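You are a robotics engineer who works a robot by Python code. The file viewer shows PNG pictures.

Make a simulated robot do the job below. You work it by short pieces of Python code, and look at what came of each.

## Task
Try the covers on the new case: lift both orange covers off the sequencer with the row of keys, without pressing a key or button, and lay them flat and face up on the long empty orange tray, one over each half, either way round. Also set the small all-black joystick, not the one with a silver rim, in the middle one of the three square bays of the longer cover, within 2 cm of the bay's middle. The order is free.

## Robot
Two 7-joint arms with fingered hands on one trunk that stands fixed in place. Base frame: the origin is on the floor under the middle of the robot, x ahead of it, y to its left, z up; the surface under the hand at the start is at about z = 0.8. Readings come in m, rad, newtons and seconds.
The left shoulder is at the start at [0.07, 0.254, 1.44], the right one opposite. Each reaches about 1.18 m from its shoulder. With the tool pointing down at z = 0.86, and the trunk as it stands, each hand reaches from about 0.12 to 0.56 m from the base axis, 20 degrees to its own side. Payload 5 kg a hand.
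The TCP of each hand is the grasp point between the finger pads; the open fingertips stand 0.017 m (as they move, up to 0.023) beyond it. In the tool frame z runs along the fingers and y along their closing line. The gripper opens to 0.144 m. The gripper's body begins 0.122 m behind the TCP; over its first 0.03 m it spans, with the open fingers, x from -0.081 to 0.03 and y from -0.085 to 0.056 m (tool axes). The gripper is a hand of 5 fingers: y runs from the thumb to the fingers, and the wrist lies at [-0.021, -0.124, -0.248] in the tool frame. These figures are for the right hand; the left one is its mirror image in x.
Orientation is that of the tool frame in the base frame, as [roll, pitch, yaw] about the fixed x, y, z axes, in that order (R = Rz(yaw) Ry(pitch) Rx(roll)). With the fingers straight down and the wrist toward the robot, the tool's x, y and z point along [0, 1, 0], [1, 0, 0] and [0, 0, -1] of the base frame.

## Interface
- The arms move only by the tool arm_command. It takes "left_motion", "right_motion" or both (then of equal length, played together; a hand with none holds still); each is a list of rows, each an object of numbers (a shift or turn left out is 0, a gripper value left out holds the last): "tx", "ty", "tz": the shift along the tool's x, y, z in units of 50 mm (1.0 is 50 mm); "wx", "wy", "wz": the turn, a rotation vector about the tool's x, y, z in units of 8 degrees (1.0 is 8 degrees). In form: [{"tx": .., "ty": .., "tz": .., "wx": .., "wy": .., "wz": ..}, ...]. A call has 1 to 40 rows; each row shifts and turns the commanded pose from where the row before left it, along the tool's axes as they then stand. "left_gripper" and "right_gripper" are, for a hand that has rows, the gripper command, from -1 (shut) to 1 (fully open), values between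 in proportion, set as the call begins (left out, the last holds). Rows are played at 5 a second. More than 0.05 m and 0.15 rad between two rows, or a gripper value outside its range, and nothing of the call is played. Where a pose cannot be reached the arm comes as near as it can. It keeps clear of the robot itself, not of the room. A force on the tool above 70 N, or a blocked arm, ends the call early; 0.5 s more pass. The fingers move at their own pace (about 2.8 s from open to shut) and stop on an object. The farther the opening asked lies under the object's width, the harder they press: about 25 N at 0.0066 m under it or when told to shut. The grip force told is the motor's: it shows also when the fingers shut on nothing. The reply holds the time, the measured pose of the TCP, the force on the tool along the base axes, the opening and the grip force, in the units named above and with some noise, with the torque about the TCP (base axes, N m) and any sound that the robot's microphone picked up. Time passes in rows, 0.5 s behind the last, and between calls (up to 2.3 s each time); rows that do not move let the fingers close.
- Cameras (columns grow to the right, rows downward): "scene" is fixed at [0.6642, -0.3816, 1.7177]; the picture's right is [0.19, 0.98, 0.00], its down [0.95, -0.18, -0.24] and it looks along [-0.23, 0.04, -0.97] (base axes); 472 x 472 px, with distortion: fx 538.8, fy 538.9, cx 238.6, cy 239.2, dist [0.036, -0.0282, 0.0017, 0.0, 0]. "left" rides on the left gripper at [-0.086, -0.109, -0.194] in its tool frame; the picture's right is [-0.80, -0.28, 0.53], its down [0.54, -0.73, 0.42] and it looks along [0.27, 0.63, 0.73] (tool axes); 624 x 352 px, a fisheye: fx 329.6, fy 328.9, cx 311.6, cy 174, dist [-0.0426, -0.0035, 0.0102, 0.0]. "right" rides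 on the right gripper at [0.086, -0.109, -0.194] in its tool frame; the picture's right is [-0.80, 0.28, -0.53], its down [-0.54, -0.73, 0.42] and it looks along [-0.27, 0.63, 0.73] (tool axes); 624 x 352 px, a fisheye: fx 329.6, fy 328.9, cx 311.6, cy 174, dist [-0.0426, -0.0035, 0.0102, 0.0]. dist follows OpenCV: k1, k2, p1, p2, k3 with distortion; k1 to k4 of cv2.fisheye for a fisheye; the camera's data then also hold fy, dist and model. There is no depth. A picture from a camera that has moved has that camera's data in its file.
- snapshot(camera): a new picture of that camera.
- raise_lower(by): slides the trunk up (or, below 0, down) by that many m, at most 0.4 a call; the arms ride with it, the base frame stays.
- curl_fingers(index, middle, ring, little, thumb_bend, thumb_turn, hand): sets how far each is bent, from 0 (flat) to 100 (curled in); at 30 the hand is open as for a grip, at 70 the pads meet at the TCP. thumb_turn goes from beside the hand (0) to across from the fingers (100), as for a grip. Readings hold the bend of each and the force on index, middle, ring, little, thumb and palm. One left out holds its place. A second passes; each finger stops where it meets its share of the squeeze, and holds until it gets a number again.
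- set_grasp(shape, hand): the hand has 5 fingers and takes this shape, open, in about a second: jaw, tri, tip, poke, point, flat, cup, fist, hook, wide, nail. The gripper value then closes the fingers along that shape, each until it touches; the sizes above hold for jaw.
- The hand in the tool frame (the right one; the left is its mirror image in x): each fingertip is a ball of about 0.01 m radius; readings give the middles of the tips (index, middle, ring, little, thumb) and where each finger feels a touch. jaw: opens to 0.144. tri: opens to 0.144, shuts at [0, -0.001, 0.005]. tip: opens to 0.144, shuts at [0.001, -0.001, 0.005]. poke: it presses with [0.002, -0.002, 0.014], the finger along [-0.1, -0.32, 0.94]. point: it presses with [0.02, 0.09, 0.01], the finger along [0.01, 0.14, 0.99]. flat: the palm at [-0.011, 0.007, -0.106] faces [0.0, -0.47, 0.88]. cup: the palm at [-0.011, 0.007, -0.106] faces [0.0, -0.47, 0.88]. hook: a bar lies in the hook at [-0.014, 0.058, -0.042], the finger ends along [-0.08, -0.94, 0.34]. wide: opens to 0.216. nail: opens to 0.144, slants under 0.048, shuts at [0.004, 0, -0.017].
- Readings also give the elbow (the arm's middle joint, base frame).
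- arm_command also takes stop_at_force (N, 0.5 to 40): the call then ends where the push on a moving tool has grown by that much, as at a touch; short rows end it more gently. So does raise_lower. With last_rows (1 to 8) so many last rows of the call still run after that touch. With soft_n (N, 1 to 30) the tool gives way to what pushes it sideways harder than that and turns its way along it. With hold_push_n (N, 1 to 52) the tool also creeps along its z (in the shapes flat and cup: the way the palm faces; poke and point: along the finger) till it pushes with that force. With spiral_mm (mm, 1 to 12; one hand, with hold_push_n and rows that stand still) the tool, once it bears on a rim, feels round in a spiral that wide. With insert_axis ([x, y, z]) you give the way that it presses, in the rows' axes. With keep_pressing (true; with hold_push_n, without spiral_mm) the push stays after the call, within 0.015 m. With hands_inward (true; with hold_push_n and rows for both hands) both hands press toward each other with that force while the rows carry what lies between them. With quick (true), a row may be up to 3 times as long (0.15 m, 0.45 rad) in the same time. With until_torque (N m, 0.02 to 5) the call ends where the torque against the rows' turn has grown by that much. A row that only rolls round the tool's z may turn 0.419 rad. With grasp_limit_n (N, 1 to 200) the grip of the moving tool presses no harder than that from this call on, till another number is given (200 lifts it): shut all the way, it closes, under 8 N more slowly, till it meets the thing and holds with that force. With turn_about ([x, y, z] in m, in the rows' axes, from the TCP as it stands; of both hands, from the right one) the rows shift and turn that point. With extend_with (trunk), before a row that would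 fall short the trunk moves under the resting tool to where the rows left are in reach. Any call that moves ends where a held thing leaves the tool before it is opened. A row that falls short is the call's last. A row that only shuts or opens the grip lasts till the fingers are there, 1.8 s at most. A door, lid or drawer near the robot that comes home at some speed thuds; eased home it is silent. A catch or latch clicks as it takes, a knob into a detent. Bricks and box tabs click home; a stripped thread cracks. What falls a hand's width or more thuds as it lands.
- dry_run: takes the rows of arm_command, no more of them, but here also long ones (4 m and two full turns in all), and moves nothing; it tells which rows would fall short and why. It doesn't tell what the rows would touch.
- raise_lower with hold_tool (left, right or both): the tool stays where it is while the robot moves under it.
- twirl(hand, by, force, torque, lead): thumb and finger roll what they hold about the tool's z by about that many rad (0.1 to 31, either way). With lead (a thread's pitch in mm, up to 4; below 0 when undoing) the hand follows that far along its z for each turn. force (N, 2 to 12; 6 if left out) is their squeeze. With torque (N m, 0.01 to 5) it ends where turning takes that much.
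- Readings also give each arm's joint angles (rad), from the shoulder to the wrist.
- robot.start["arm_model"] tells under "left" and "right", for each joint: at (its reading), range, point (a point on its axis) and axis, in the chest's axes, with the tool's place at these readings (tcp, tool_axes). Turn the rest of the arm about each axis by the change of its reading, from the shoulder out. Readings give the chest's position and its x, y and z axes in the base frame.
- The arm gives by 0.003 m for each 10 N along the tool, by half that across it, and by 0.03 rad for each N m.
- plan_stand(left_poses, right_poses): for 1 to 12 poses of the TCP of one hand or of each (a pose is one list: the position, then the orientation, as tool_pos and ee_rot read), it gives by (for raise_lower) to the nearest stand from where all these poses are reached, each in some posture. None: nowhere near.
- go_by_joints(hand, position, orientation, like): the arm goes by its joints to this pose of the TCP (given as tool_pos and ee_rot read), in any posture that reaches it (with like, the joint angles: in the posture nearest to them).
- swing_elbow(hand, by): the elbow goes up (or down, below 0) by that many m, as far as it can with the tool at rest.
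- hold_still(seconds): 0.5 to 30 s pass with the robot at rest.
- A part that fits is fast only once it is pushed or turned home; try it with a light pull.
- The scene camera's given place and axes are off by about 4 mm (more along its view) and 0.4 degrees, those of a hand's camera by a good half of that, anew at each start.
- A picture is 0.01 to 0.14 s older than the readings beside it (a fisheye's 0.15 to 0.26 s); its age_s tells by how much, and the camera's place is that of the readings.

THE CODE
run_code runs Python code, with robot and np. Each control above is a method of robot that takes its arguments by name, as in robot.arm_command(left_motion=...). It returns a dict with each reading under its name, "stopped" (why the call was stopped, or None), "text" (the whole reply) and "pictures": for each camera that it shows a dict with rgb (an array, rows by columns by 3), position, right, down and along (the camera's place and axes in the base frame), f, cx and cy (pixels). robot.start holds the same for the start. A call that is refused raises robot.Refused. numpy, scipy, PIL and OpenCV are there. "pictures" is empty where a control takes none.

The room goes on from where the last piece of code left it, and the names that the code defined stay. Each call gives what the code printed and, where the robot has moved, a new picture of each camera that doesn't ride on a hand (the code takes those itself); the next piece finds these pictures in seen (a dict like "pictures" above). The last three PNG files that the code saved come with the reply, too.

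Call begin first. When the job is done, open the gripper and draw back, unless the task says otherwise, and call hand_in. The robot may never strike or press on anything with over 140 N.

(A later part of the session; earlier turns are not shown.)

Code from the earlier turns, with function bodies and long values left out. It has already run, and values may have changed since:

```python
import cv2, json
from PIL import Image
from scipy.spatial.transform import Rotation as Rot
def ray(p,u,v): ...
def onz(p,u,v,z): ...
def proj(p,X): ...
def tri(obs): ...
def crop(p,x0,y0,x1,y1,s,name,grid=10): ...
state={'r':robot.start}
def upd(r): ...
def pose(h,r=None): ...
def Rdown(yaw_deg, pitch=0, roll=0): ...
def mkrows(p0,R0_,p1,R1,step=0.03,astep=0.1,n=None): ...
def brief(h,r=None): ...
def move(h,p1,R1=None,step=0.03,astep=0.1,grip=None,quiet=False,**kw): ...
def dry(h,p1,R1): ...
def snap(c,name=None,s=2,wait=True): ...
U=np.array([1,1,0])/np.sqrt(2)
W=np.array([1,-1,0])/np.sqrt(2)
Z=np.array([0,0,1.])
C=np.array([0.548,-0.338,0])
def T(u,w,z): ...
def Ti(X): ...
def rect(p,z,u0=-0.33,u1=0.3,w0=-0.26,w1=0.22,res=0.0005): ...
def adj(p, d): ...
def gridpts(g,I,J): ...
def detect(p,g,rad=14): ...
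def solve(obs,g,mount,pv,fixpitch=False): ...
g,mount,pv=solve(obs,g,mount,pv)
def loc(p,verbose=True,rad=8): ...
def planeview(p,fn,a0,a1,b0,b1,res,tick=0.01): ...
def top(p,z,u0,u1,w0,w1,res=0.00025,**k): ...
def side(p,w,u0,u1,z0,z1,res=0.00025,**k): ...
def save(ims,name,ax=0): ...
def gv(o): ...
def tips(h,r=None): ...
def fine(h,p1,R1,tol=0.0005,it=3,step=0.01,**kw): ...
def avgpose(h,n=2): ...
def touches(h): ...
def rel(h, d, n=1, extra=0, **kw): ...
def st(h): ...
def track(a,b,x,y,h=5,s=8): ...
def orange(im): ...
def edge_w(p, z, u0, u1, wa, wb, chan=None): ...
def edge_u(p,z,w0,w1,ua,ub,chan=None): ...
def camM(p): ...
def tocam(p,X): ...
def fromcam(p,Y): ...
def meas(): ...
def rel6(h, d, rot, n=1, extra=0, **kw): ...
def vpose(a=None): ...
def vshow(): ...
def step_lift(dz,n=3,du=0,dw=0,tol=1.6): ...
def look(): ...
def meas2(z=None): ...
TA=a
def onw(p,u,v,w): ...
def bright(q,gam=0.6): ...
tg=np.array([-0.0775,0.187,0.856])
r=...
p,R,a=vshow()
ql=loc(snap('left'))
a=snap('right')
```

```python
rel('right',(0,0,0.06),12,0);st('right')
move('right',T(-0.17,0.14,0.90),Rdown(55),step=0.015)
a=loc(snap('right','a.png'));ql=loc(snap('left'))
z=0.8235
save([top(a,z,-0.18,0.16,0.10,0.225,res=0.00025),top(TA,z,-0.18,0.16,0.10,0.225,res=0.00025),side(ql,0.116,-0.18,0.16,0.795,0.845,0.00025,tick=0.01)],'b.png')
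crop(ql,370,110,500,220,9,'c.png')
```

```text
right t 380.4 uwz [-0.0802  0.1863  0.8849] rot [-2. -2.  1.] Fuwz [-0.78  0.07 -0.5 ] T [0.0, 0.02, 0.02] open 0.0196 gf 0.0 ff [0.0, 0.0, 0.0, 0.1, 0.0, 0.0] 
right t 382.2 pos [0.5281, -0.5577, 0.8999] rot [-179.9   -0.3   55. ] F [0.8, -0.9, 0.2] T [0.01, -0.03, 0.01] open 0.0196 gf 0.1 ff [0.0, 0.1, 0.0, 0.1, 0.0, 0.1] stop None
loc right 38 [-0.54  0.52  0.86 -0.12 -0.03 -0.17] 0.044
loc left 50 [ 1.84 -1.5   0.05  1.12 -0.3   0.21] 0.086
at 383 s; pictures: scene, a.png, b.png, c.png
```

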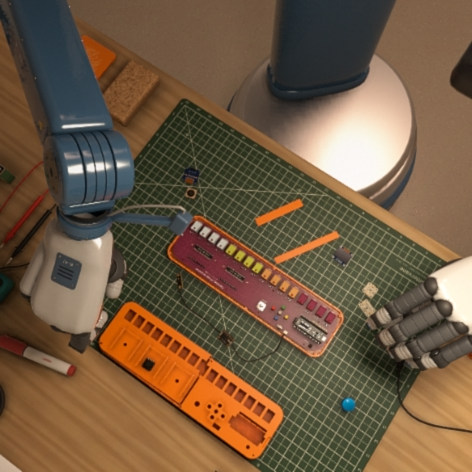

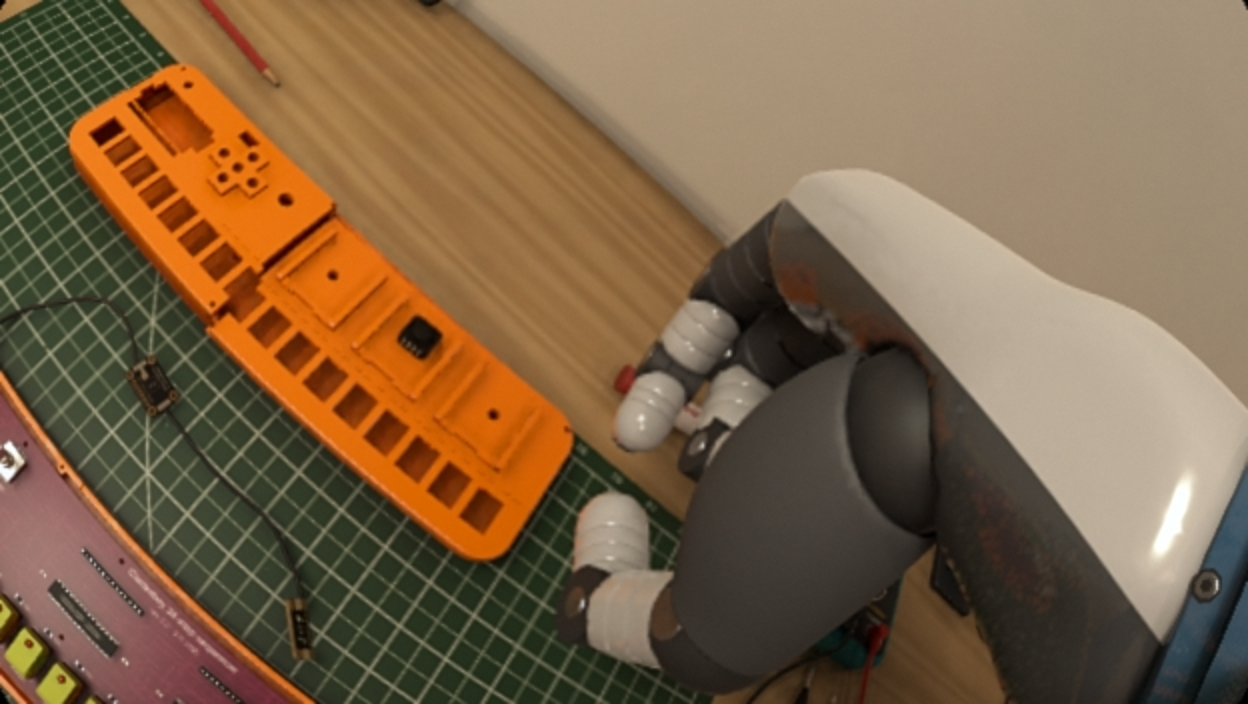

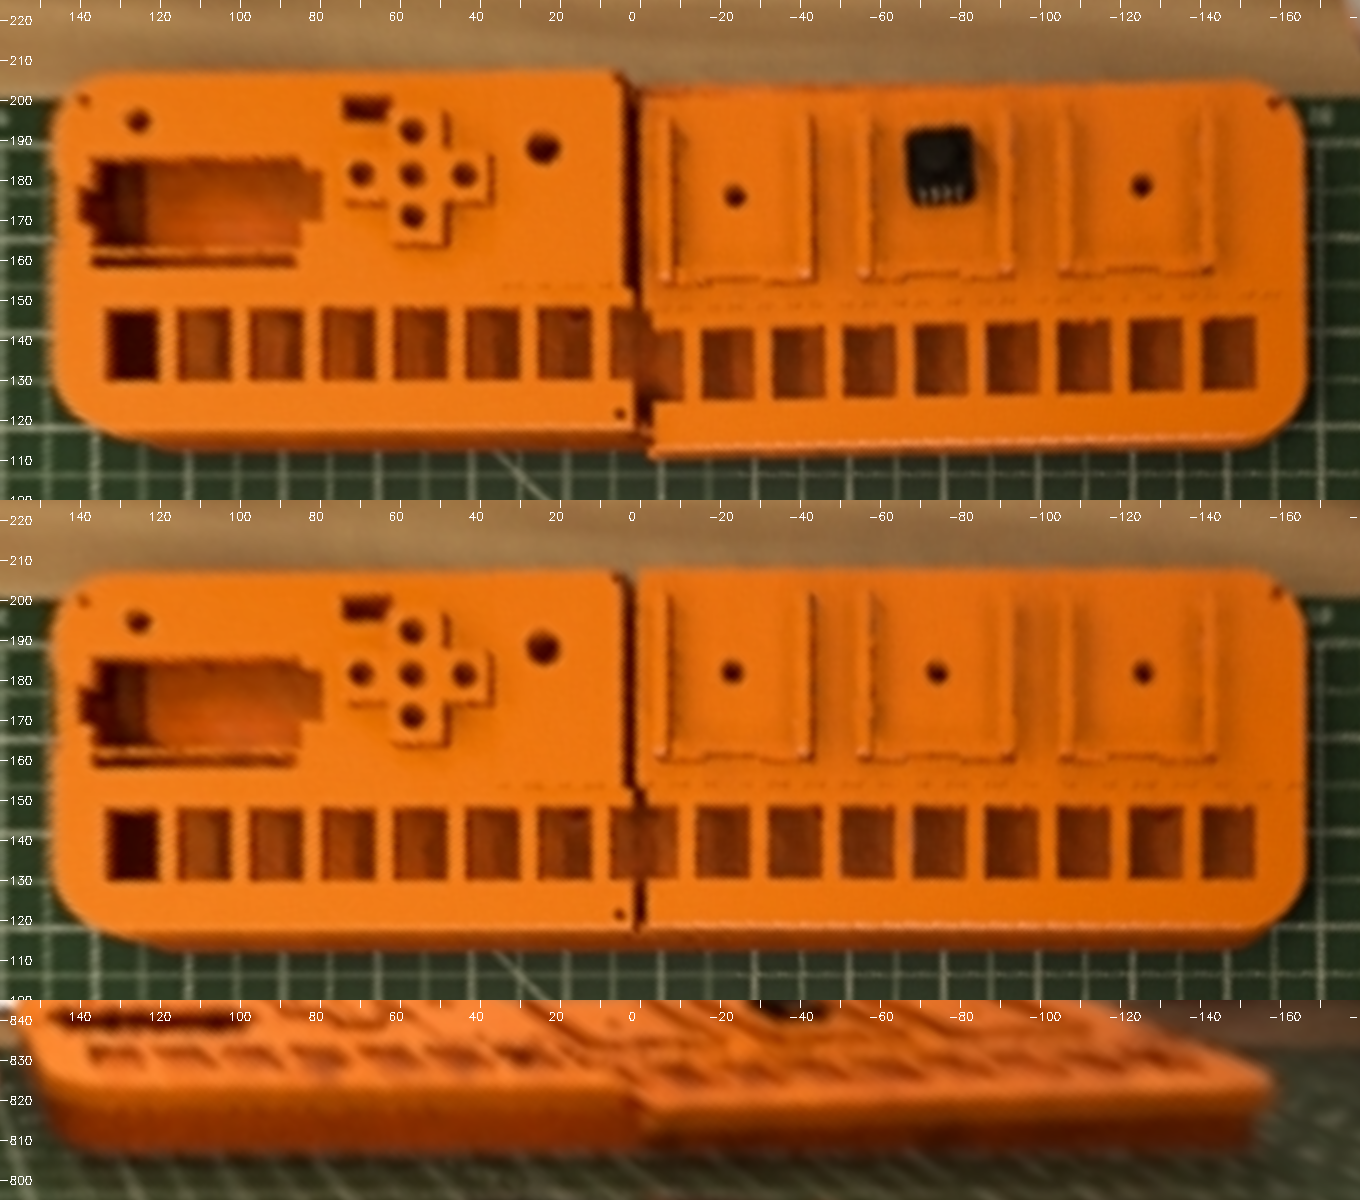

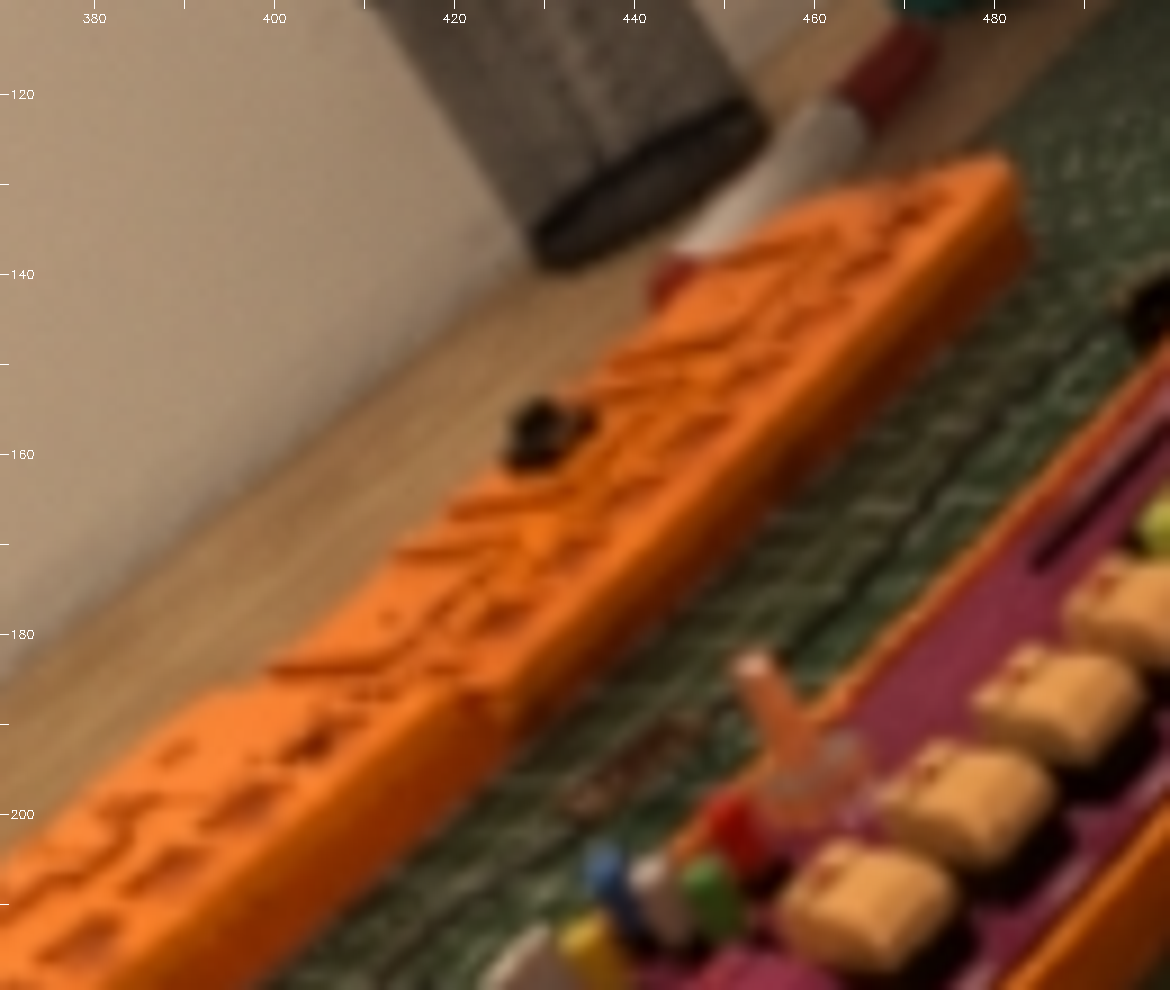

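```python
A1=a
move('right',T(-0.15,0.17,0.88),Rdown(45,30),step=0.012,astep=0.06)
A2=loc(snap('right','a.png'))
move('right',T(-0.20,0.20,0.90),Rdown(85,10),step=0.012,astep=0.06)
A3=loc(snap('right','b.png'))
AS=adj(adj(snap('scene',wait=False),mount['scene']),pv[0])
print([Ti(q['position']) for q in (A1,A2,A3)])
save([top(q,0.8235,-0.18,0.04,0.10,0.225,res=0.00033) for q in (A1,A2,A3,AS)][:2],'t1.png',1)
ims=[top(q,0.8235,-0.18,0.04,0.10,0.225,res=0.00033) for q in (A1,A2,A3,AS)]
save([np.concatenate(ims[:2],1),np.concatenate(ims[2:],1)],'c.png')
import os;os.remove('t1.png')
```

```text
right t 385.7 pos [0.5637, -0.5634, 0.8821] rot [150.1   0.   45. ] F [0.7, 0.8, -0.5] T [-0.03, 0.03, -0.01] open 0.0196 gf 0.1 ff [0.0, 0.0, 0.0, 0.0, 0.0, 0.1] stop None
few grid points 4
right t 389.3 pos [0.5487, -0.6225, 0.8995] rot [170.    0.   84.7] F [0.5, -0.1, -0.3] T [-0.02, 0.03, 0.02] open 0.0196 gf 0.0 ff [0.1, 0.0, 0.0, 0.1, 0.1, 0.1] stop None
loc right 57 [ 0.61 -0.3   0.91  0.48  1.02  0.03] 0.075
[array([-0.1029,  0.0237,  1.0915]), array([-0.0644, -0.0155,  0.994 ]), array([-0.2209,  0.0414,  1.069 ])]
at 390 s; pictures: scene, a.png, b.png, c.png
```

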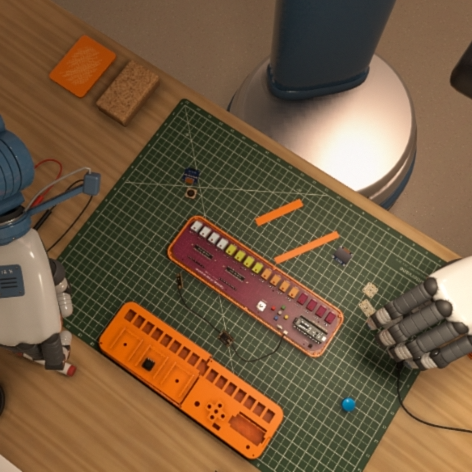

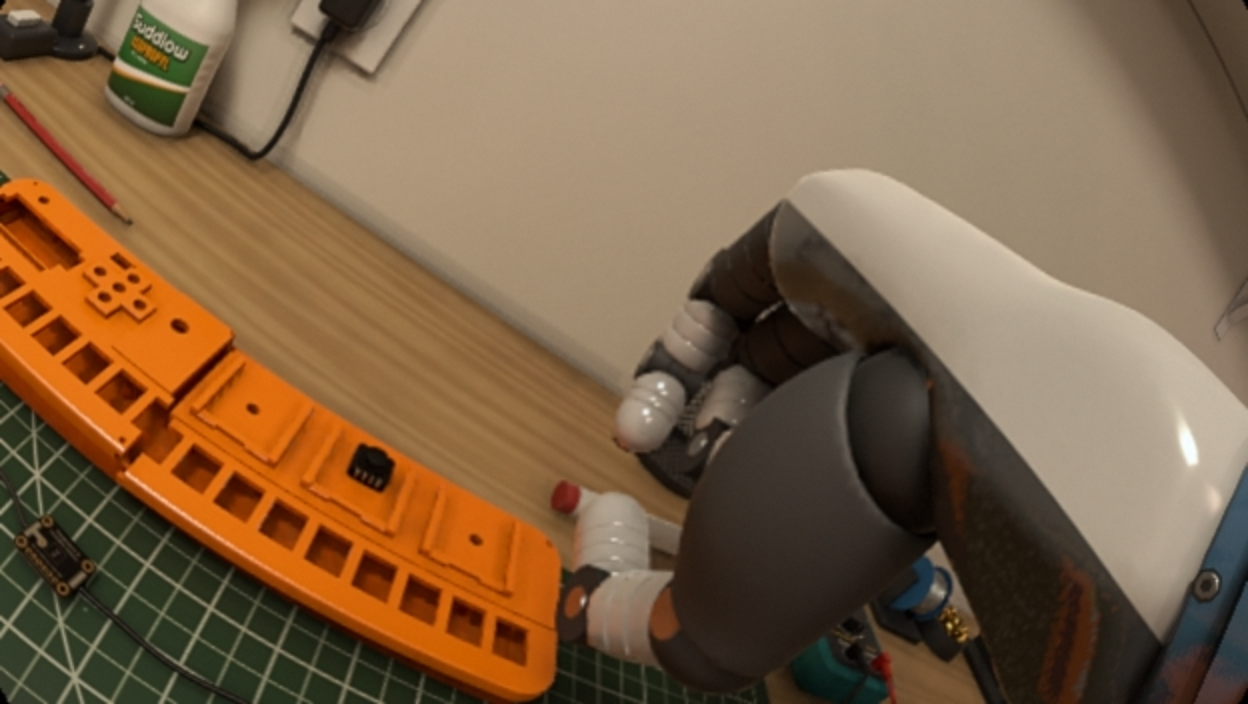

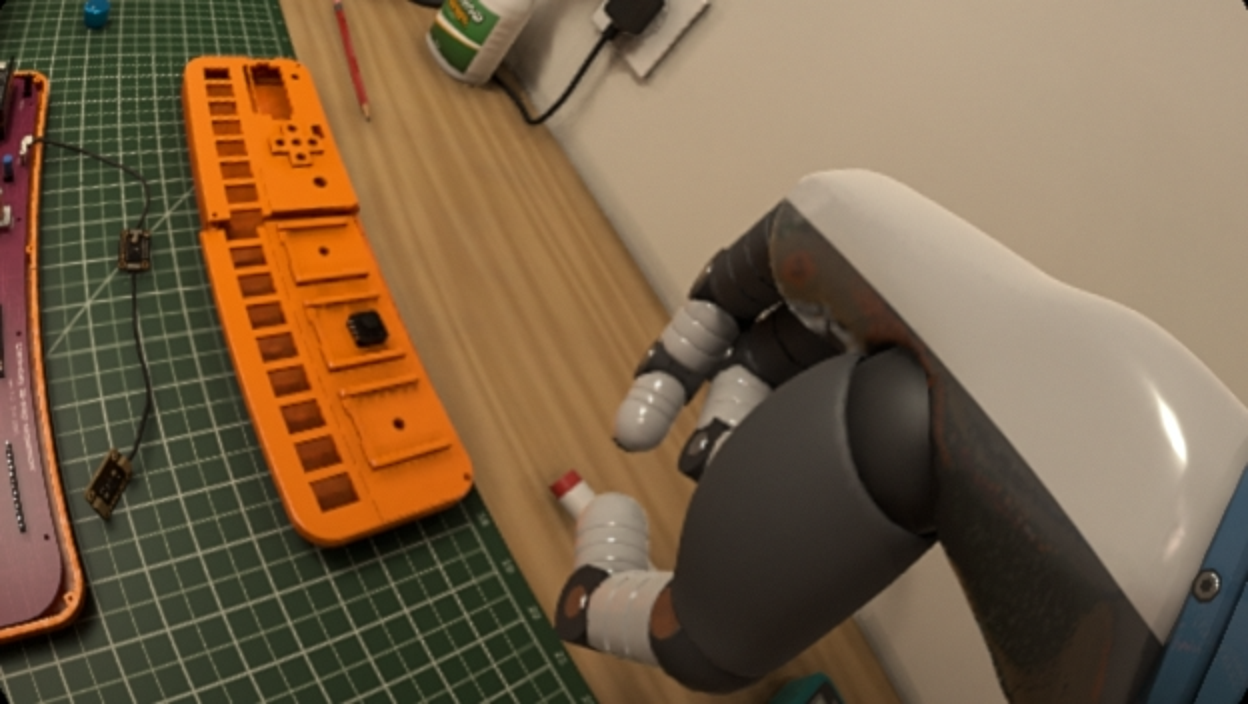

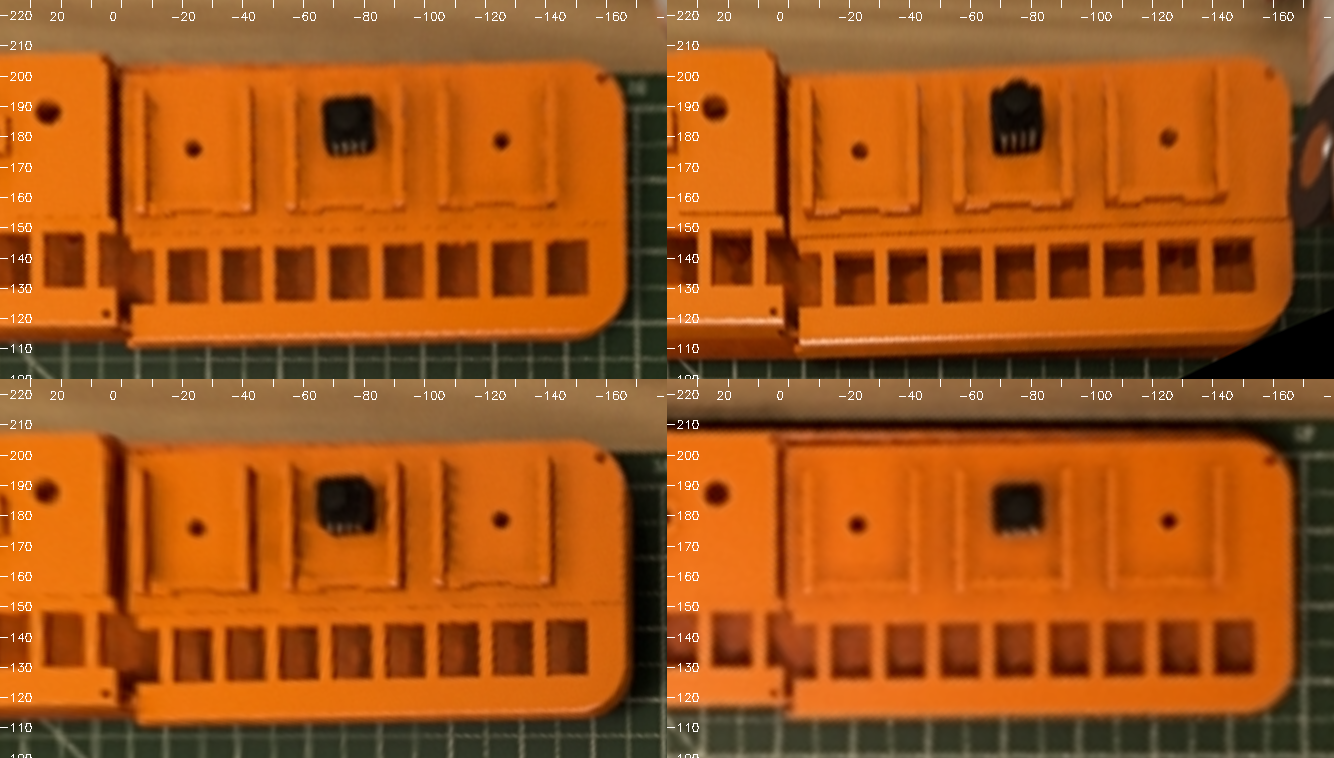

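```python
def blob(q,X,r=0.005,z=0.8235):
    t=Ti(X);res=0.0002
    us=np.arange(-r,r,res);uu,ww=np.meshgrid(us,us)
    Xs=C+(t[0]+uu)[...,None]*U+(t[1]+ww)[...,None]*W+z*Z
    uv=proj(q,Xs.reshape(-1,3)).reshape(uu.shape+(2,)).astype(np.float32)
    im=cv2.remap(q['rgb'][...,0].astype(np.float32),uv[...,0],uv[...,1],cv2.INTER_CUBIC)
    wgt=np.clip(np.median(im)-im-0.3*(np.median(im)-im.min()),0,None);wgt=np.minimum(wgt,0.5*wgt.max())
    Y=(Xs*wgt[...,None]).sum((0,1))/wgt.sum()
    return proj(q,Y)[0]
def holes(vs,G):
    for n,(u,w,r) in G.items():
        X,e=tri([(q,*blob(q,T(u,w,0.8235),r)) for q in vs]);print(n,Ti(X),e)
holes((A1,A3,AS),{'h3':(-0.0235,0.1765,0.006),'h1':(-0.1255,0.1785,0.006),'scr':(-0.1585,0.199,0.002),'shaft hole':(0.024,0.1878,0.007),'jack':(0.1255,0.1945,0.005)})
print('far edge from the scene camera',[edge_w(AS,0.822,u,u+0.02,0.199,0.2065,0) for u in (-0.03,-0.09,-0.14)],'near',[edge_w(AS,0.821,u,u+0.02,0.108,0.12) for u in (-0.03,-0.09,-0.14)])
move('right',T(-0.15,0.16,0.90),Rdown(45),step=0.012,astep=0.06)
upd(robot.set_grasp(shape='tri',hand='right'))
upd(robot.arm_command(right_motion=[{}]*6,right_gripper=gv(0.116)))
RG=Rot.from_rotvec(np.radians(-1.55)*W).as_matrix()@Rdown(45.3,4)
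move('right',T(-0.085,0.160,0.885),RG,step=0.012)
move('right',T(-0.085,0.160,0.85),RG,step=0.006,stop_at_force=2.5)
p,R,a=vshow();print(Ti(p+np.array(state['r']['right_fingertips'])@R.T))
```

```text
h3 [-0.023   0.1771  0.8212] [0.0001, 0.0, 0.0]
h1 [-0.1254  0.1782  0.824 ] [0.0001, 0.0, 0.0]
scr [-0.159   0.199   0.8246] [0.0002, 0.0008, 0.0009]
shaft hole [0.0238 0.1871 0.8246] [0.0, 0.0001, 0.0]
jack [0.1254 0.1945 0.8237] [0.0001, 0.0002, 0.0001]
far edge from the scene camera [np.float64(203.0), np.float64(203.8), np.float64(204.9)] near [np.float64(113.2), np.float64(113.9), np.float64(114.2)]
right t 392.7 pos [0.5563, -0.5553, 0.8987] rot [-179.9   -0.1   45.3] F [0.5, -0.4, 0.0] T [0.04, 0.06, 0.0] open 0.0196 gf 0.1 ff [0.0, 0.0, 0.1, 0.0, 0.0, 0.1] stop None
right t 397.0 pos [0.6, -0.5116, 0.886] rot [175.7   1.5  45.3] F [-0.6, 0.9, 0.4] T [-0.02, 0.01, 0.01] open 0.116 gf 0.0 ff [0.0, 0.0, 0.1, 0.0, 0.0, 0.0] stop None
right t 398.8 pos [0.6019, -0.5114, 0.8505] rot [176.1   1.5  45.3] F [0.2, -0.2, -0.3] T [0.02, 0.02, 0.01] open 0.116 gf 0.0 ff [0.0, 0.0, 0.1, 0.0, 0.0, 0.0] stop None
seen TCP [-0.084   0.1596  0.8507] rot uwz deg [-3.93 -1.61  0.38]
[[-0.0712  0.2281  0.849 ]
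 [-0.0953  0.228   0.8493]
 [-0.117   0.1451  0.9285]
 [-0.1323  0.1413  0.9393]
 [-0.085   0.09    0.8418]]
at 399 s; pictures: scene
```

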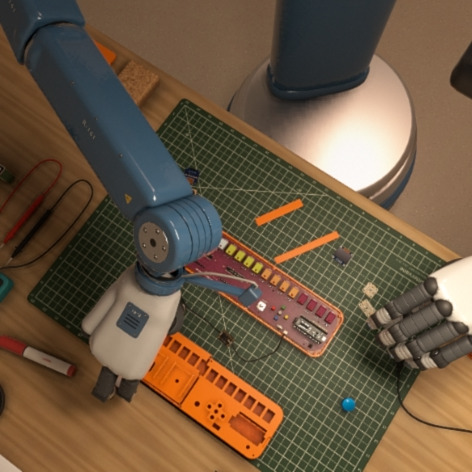

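```python
tg=np.array([-0.085,0.1602,0.8281])
rel('right',tg-Ti(p),12,2,stop_at_force=2);st('right')
p,R,a=vshow();d=tg-Ti(p)
if np.abs(d).max()>0.0006:
    rel('right',d,2,2,stop_at_force=2);p,R,a=vshow()
b0=a
r=upd(robot.arm_command(right_motion=[{}]*10,right_gripper=-1,grasp_limit_n=4));st('right')
upd(robot.hold_still(seconds=1.5));st('right');touches('right')
p,R,a=vshow()
for x in state['r'].get('right_touch') or []:
    if x: print(Ti(p+R@np.array(x)))
ql=loc(snap('left'))
crop(b0,140,110,380,352,4,'a.png');crop(a,140,110,380,352,4,'b.png');crop(ql,370,90,500,220,8,'c.png')
```

```text
right t 402.3 uwz [-0.0857  0.1604  0.8276] rot [-68. -27.  -6.] Fuwz [ 0.07 -0.04 -0.06] T [0.03, -0.01, -0.01] open 0.116 gf 0.1 ff [0.0, 0.0, 0.0, 0.0, 0.0, 0.0] 
seen TCP [-0.0849  0.1596  0.8272] rot uwz deg [-3.94 -1.54  0.4 ]
seen TCP [-0.0851  0.1599  0.8281] rot uwz deg [-3.86 -1.56  0.4 ]
right t 407.7 uwz [-0.0858  0.1611  0.8282] rot [-71. -25.  -5.] Fuwz [ 0.13 -0.23  0.42] T [0.0, -0.02, -0.01] open 0.0854 gf 4.3 ff [1.6, 1.8, 0.0, 0.0, 3.8, 0.0] 
right t 409.2 uwz [-0.0858  0.1611  0.8282] rot [-71. -25.  -5.] Fuwz [ 0.19 -0.53  0.64] T [-0.01, 0.0, 0.01] open 0.0854 gf 4.2 ff [1.5, 1.7, 0.0, 0.1, 3.7, 0.1] 
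touch [[0.0121, 0.0456, 0.0085], [-0.0129, 0.0446, 0.0091], None, None, [0.0001, -0.0459, 0.0051]]
0 [-0.0736  0.2072  0.8226]
1 [-0.0986  0.2063  0.8226]
4 [-0.0861  0.1157  0.8199]
seen TCP [-0.0851  0.1599  0.8283] rot uwz deg [-3.87 -1.55  0.39]
[-0.0727  0.2051  0.8222]
[-0.0969  0.2059  0.8225]
[-0.0861  0.1143  0.8209]
loc left 49 [ 1.76 -1.5   0.12  1.19 -0.26  0.22] 0.08
at 410 s; pictures: scene, a.png, b.png, c.png
```

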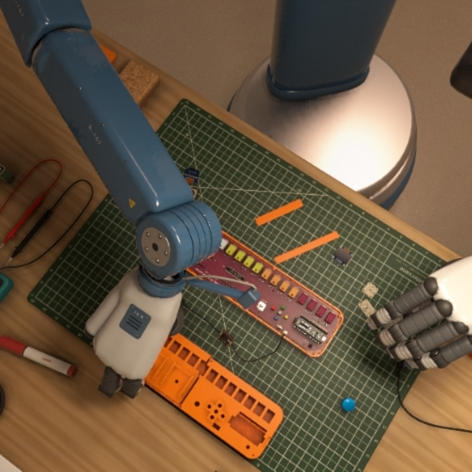

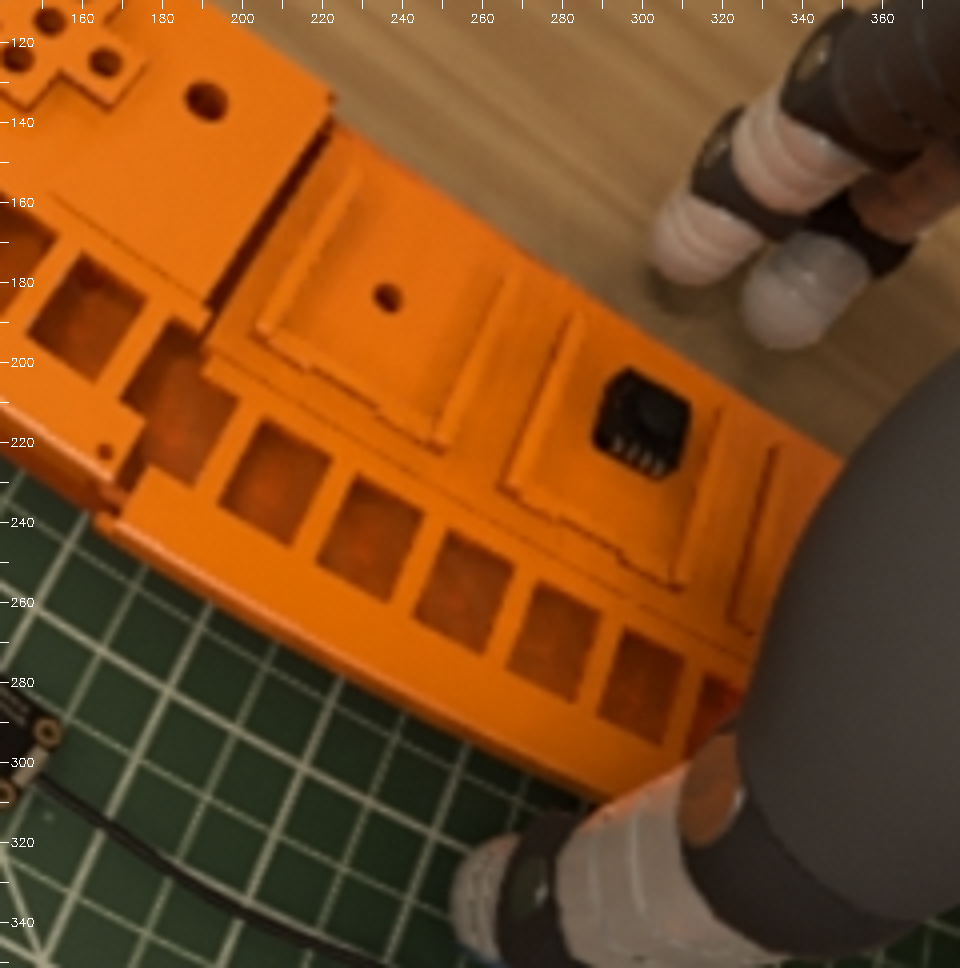

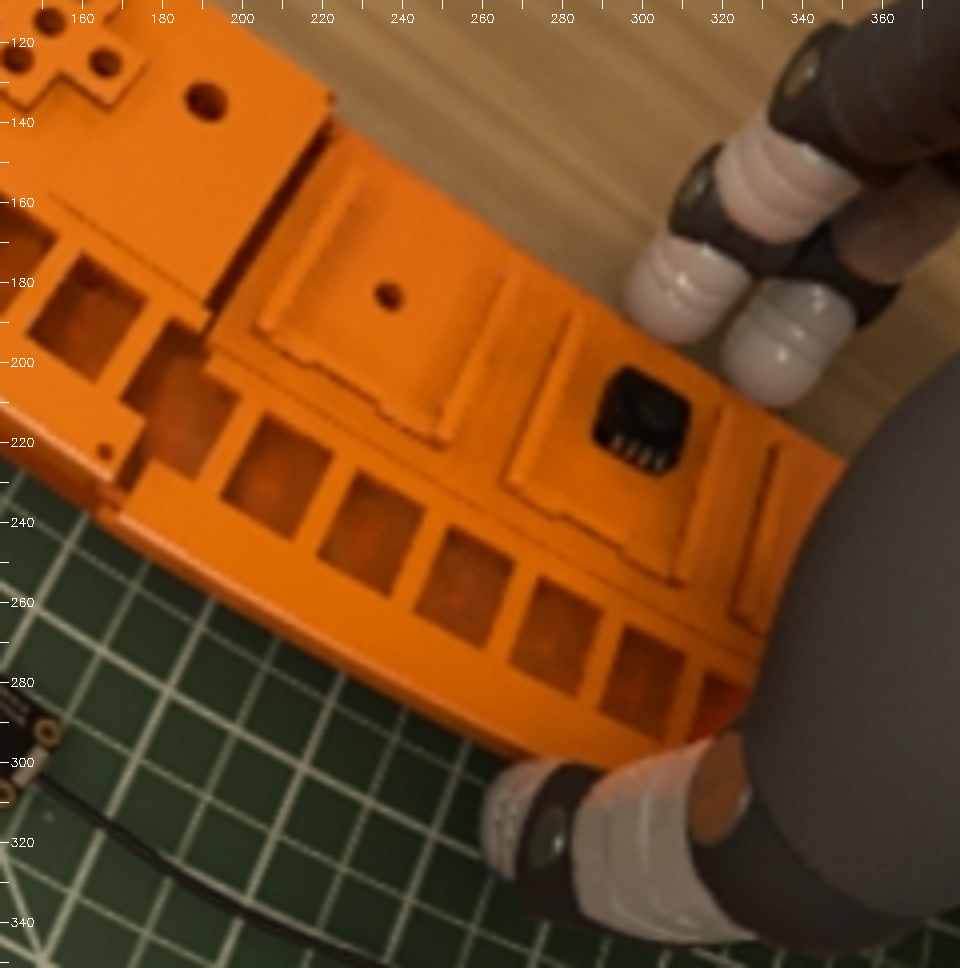

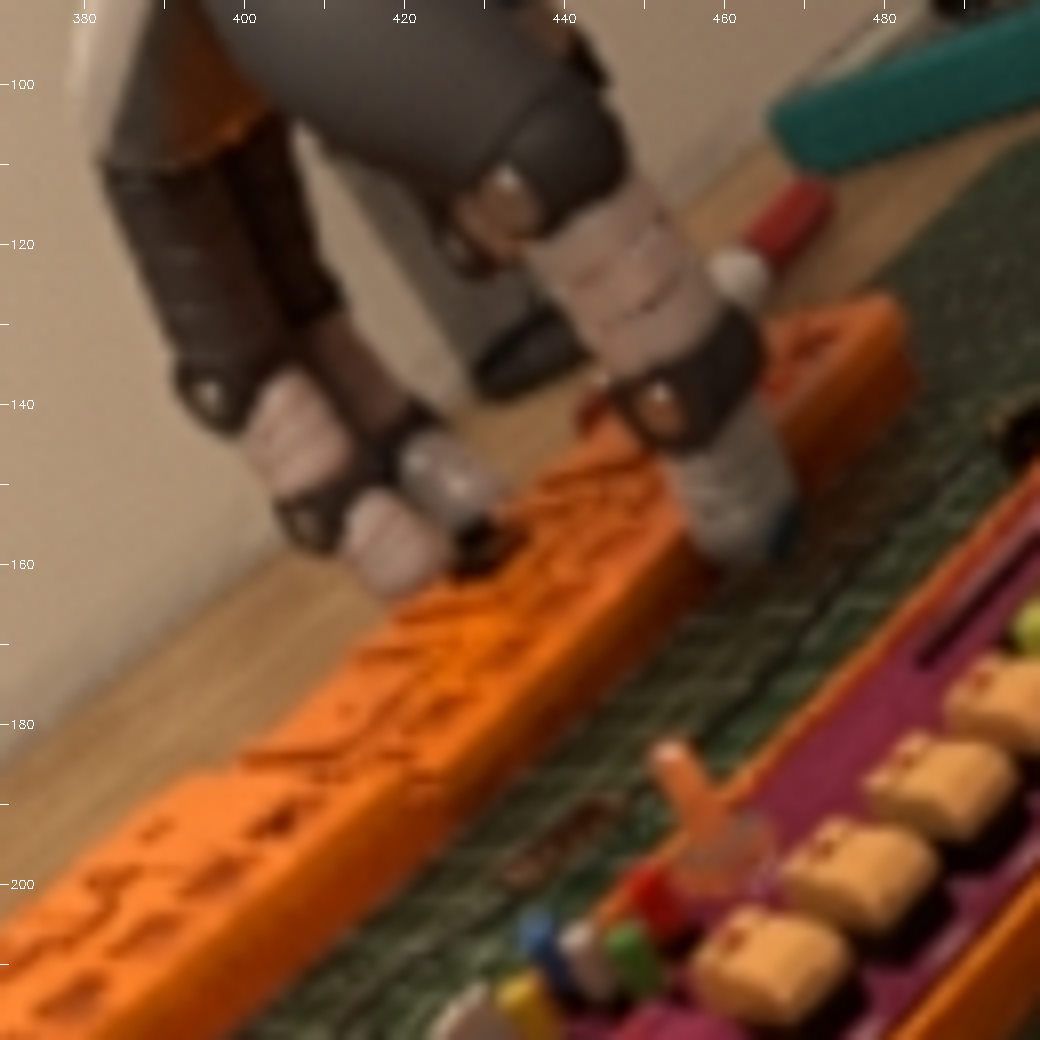

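```python
r=upd(robot.arm_command(right_motion=[{}]*5,right_gripper=-1,grasp_limit_n=9));st('right')
upd(robot.hold_still(seconds=1));st('right');touches('right')
qr0=loc(snap('right',wait=False),False)
def chk():
    upd(robot.hold_still(seconds=0.7));st('right')
    a=loc(snap('right',wait=False),False)
    t1=track(qr0,a,237,184,5,6);t2=track(qr0,a,300,215,13,6)
    print('   tcp',Ti(vpose(a)[0]),'h3',t1,'joy',t2,'touch z',[x and x[2] for x in state['r'].get('right_touch') or []])
    return a,max(abs(t1[0]),abs(t1[1]),abs(t2[0]),abs(t2[1]))
for i in range(3):
    r=rel('right',(0,0,0.0018),3,1,stop_at_force=3)
    a,m=chk()
    if r['stopped'] or m>2:break
ql=loc(snap('left'))
crop(a,140,110,380,352,4,'b.png');crop(ql,370,90,500,220,8,'c.png')
```

```text
right t 411.5 uwz [-0.0869  0.1603  0.8289] rot [-69. -25.  -8.] Fuwz [-0.1  -0.72  1.33] T [-0.01, -0.02, 0.0] open 0.0846 gf 8.9 ff [3.6, 3.6, 0.1, 0.1, 8.9, 0.1] 
right t 412.5 uwz [-0.0869  0.1603  0.8289] rot [-69. -25.  -8.] Fuwz [-0.42 -1.02  2.02] T [-0.02, -0.03, 0.03] open 0.0846 gf 9.3 ff [3.5, 3.6, 0.0, 0.0, 8.9, 0.0] 
touch [[0.0122, 0.0444, 0.0099], [-0.0134, 0.0446, 0.0104], None, None, [0.0013, -0.0465, 0.0048]]
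0 [-0.0745  0.2052  0.8218]
1 [-0.1001  0.2056  0.8219]
4 [-0.0862  0.1142  0.8209]
right t 414.4 uwz [-0.0865  0.1593  0.8326] rot [-76. -26.  -7.] Fuwz [-0.08 -3.41  5.24] T [-0.14, -0.08, 0.0] open 0.076 gf 9.4 ff [2.0, 6.4, 0.0, 0.1, 9.2, 0.0] 
   tcp [-0.0851  0.1591  0.8321] h3 (-1.04, 0.62, 0.97) joy (-1.65, -1.36, 0.97) touch z [0.0149, 0.0151, None, None, 0.0057]
loc left 51 [ 1.73 -1.45  0.06  1.16 -0.14  0.2 ] 0.073
at 415 s; pictures: scene, b.png, c.png
```

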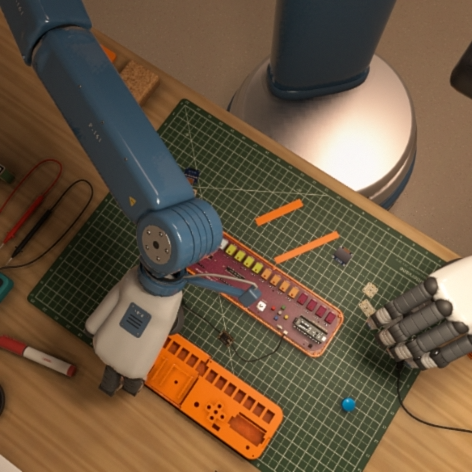

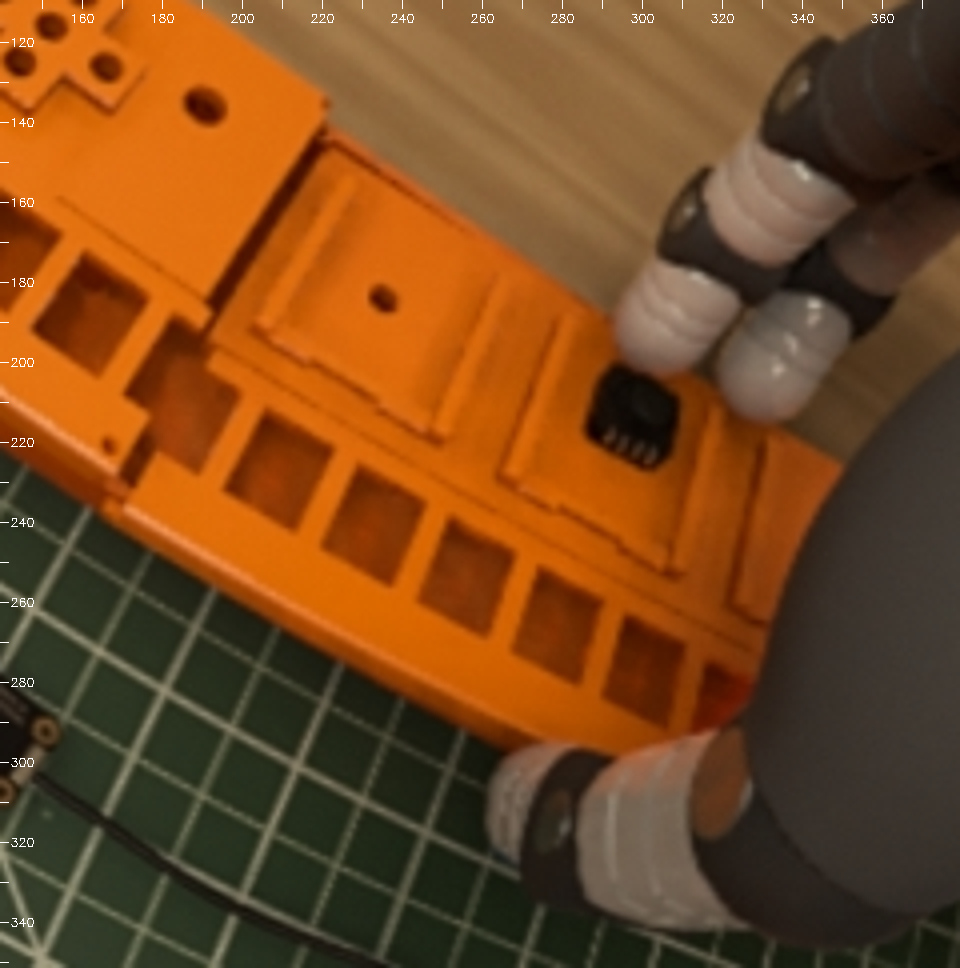

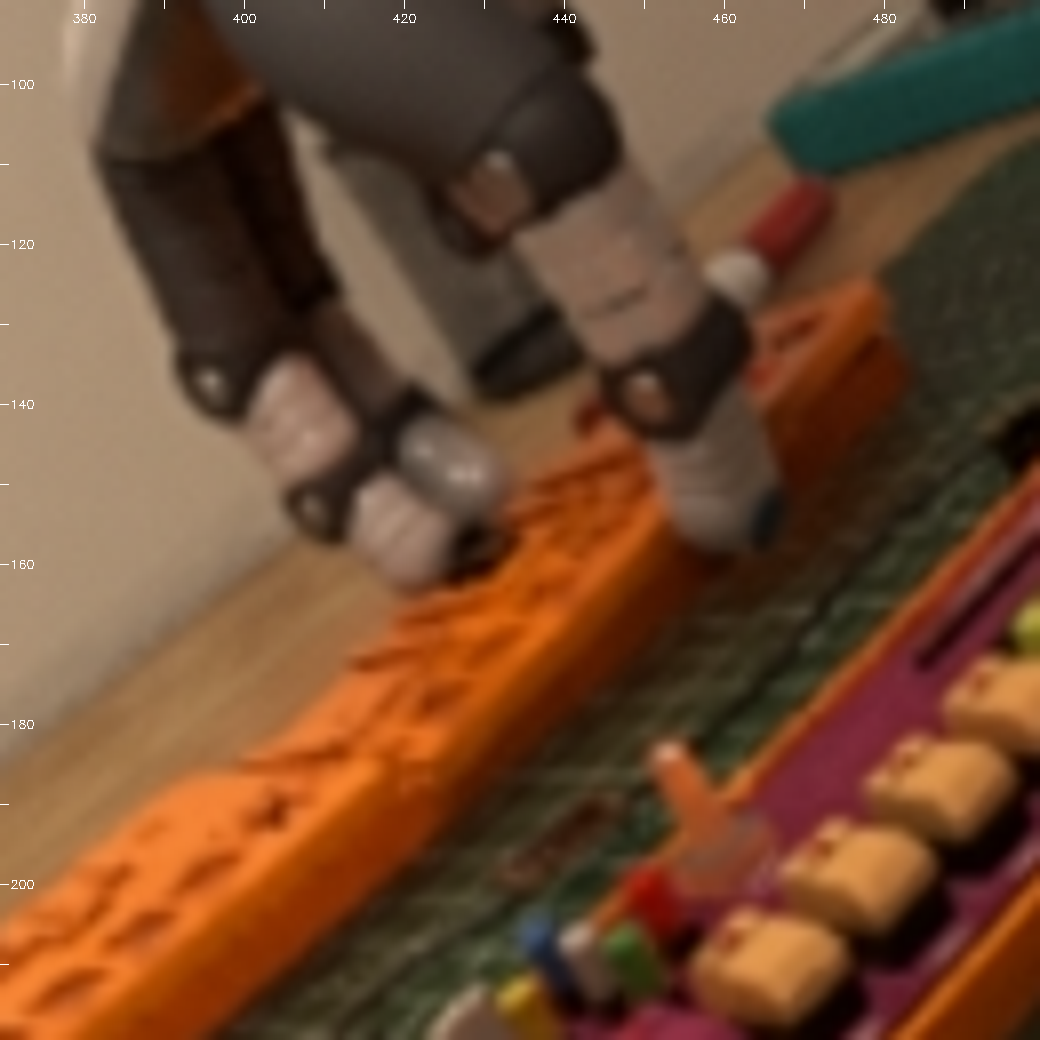

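```python
upd(robot.arm_command(right_motion=[{}]*4,right_gripper=-1,grasp_limit_n=4));st('right')
upd(robot.arm_command(right_motion=[{}]*4,right_gripper=-1,grasp_limit_n=1.5));st('right');touches('right')
a=snap('right',wait=False);crop(a,140,110,380,352,4,'c.png')
upd(robot.arm_command(right_motion=[{}]*6,right_gripper=gv(0.116)));st('right')
rel('right',(0,0,0.06),12,0);st('right')
move('right',T(-0.17,0.14,0.90),Rdown(55),step=0.015)
a=loc(snap('right','a.png'));ql=loc(snap('left'));A1=a
z=0.8235
save([top(a,z,-0.18,0.16,0.10,0.225,res=0.00025),top(TA,z,-0.18,0.16,0.10,0.225,res=0.00025),side(ql,0.116,-0.18,0.16,0.795,0.845,0.00025,tick=0.01)],'b.png')
```

```text
right t 416.2 uwz [-0.0857  0.1598  0.832 ] rot [-75. -27.  -8.] Fuwz [-0.52 -4.    5.92] T [-0.15, -0.1, 0.03] open 0.0779 gf 3.5 ff [0.8, 5.4, 0.1, 0.0, 4.7, 0.1] 
right t 417.4 uwz [-0.0857  0.1601  0.8321] rot [-75. -27.  -8.] Fuwz [-0.3  -3.23  5.06] T [-0.2, -0.12, -0.01] open 0.0797 gf 1.2 ff [0.1, 5.5, 0.1, 0.0, 3.3, 0.1] 
touch [None, [-0.012, 0.0467, 0.0143], None, None, [-0.0001, -0.0434, 0.0062]]
1 [-0.0977  0.2078  0.8216]
4 [-0.0863  0.1173  0.8227]
right t 421.2 uwz [-0.0849  0.1609  0.8334] rot [-78. -29.  -9.] Fuwz [-0.09 -0.39  0.13] T [0.01, 0.02, 0.0] open 0.1189 gf 0.0 ff [0.0, 0.1, 0.0, 0.0, 0.0, 0.0] 
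right t 423.9 uwz [-0.0853  0.1624  0.8911] rot [-65. -29.  -9.] Fuwz [-0.07 -0.35  0.6 ] T [0.01, 0.02, 0.01] open 0.1189 gf 0.1 ff [0.1, 0.0, 0.1, 0.1, 0.1, 0.1] 
right t 425.5 pos [0.5244, -0.5564, 0.8996] rot [-180.    -0.3   55. ] F [-0.7, 0.0, -0.1] T [0.04, -0.03, -0.03] open 0.1189 gf 0.1 ff [0.0, 0.0, 0.0, 0.1, 0.1, 0.0] stop None
loc right 40 [-1.27  0.13 -0.11 -0.02 -1.74 -0.2 ] 0.05
loc left 52 [ 1.76 -1.45  0.02  1.1  -0.26  0.21] 0.082
at 427 s; pictures: scene, c.png, a.png, b.png
```

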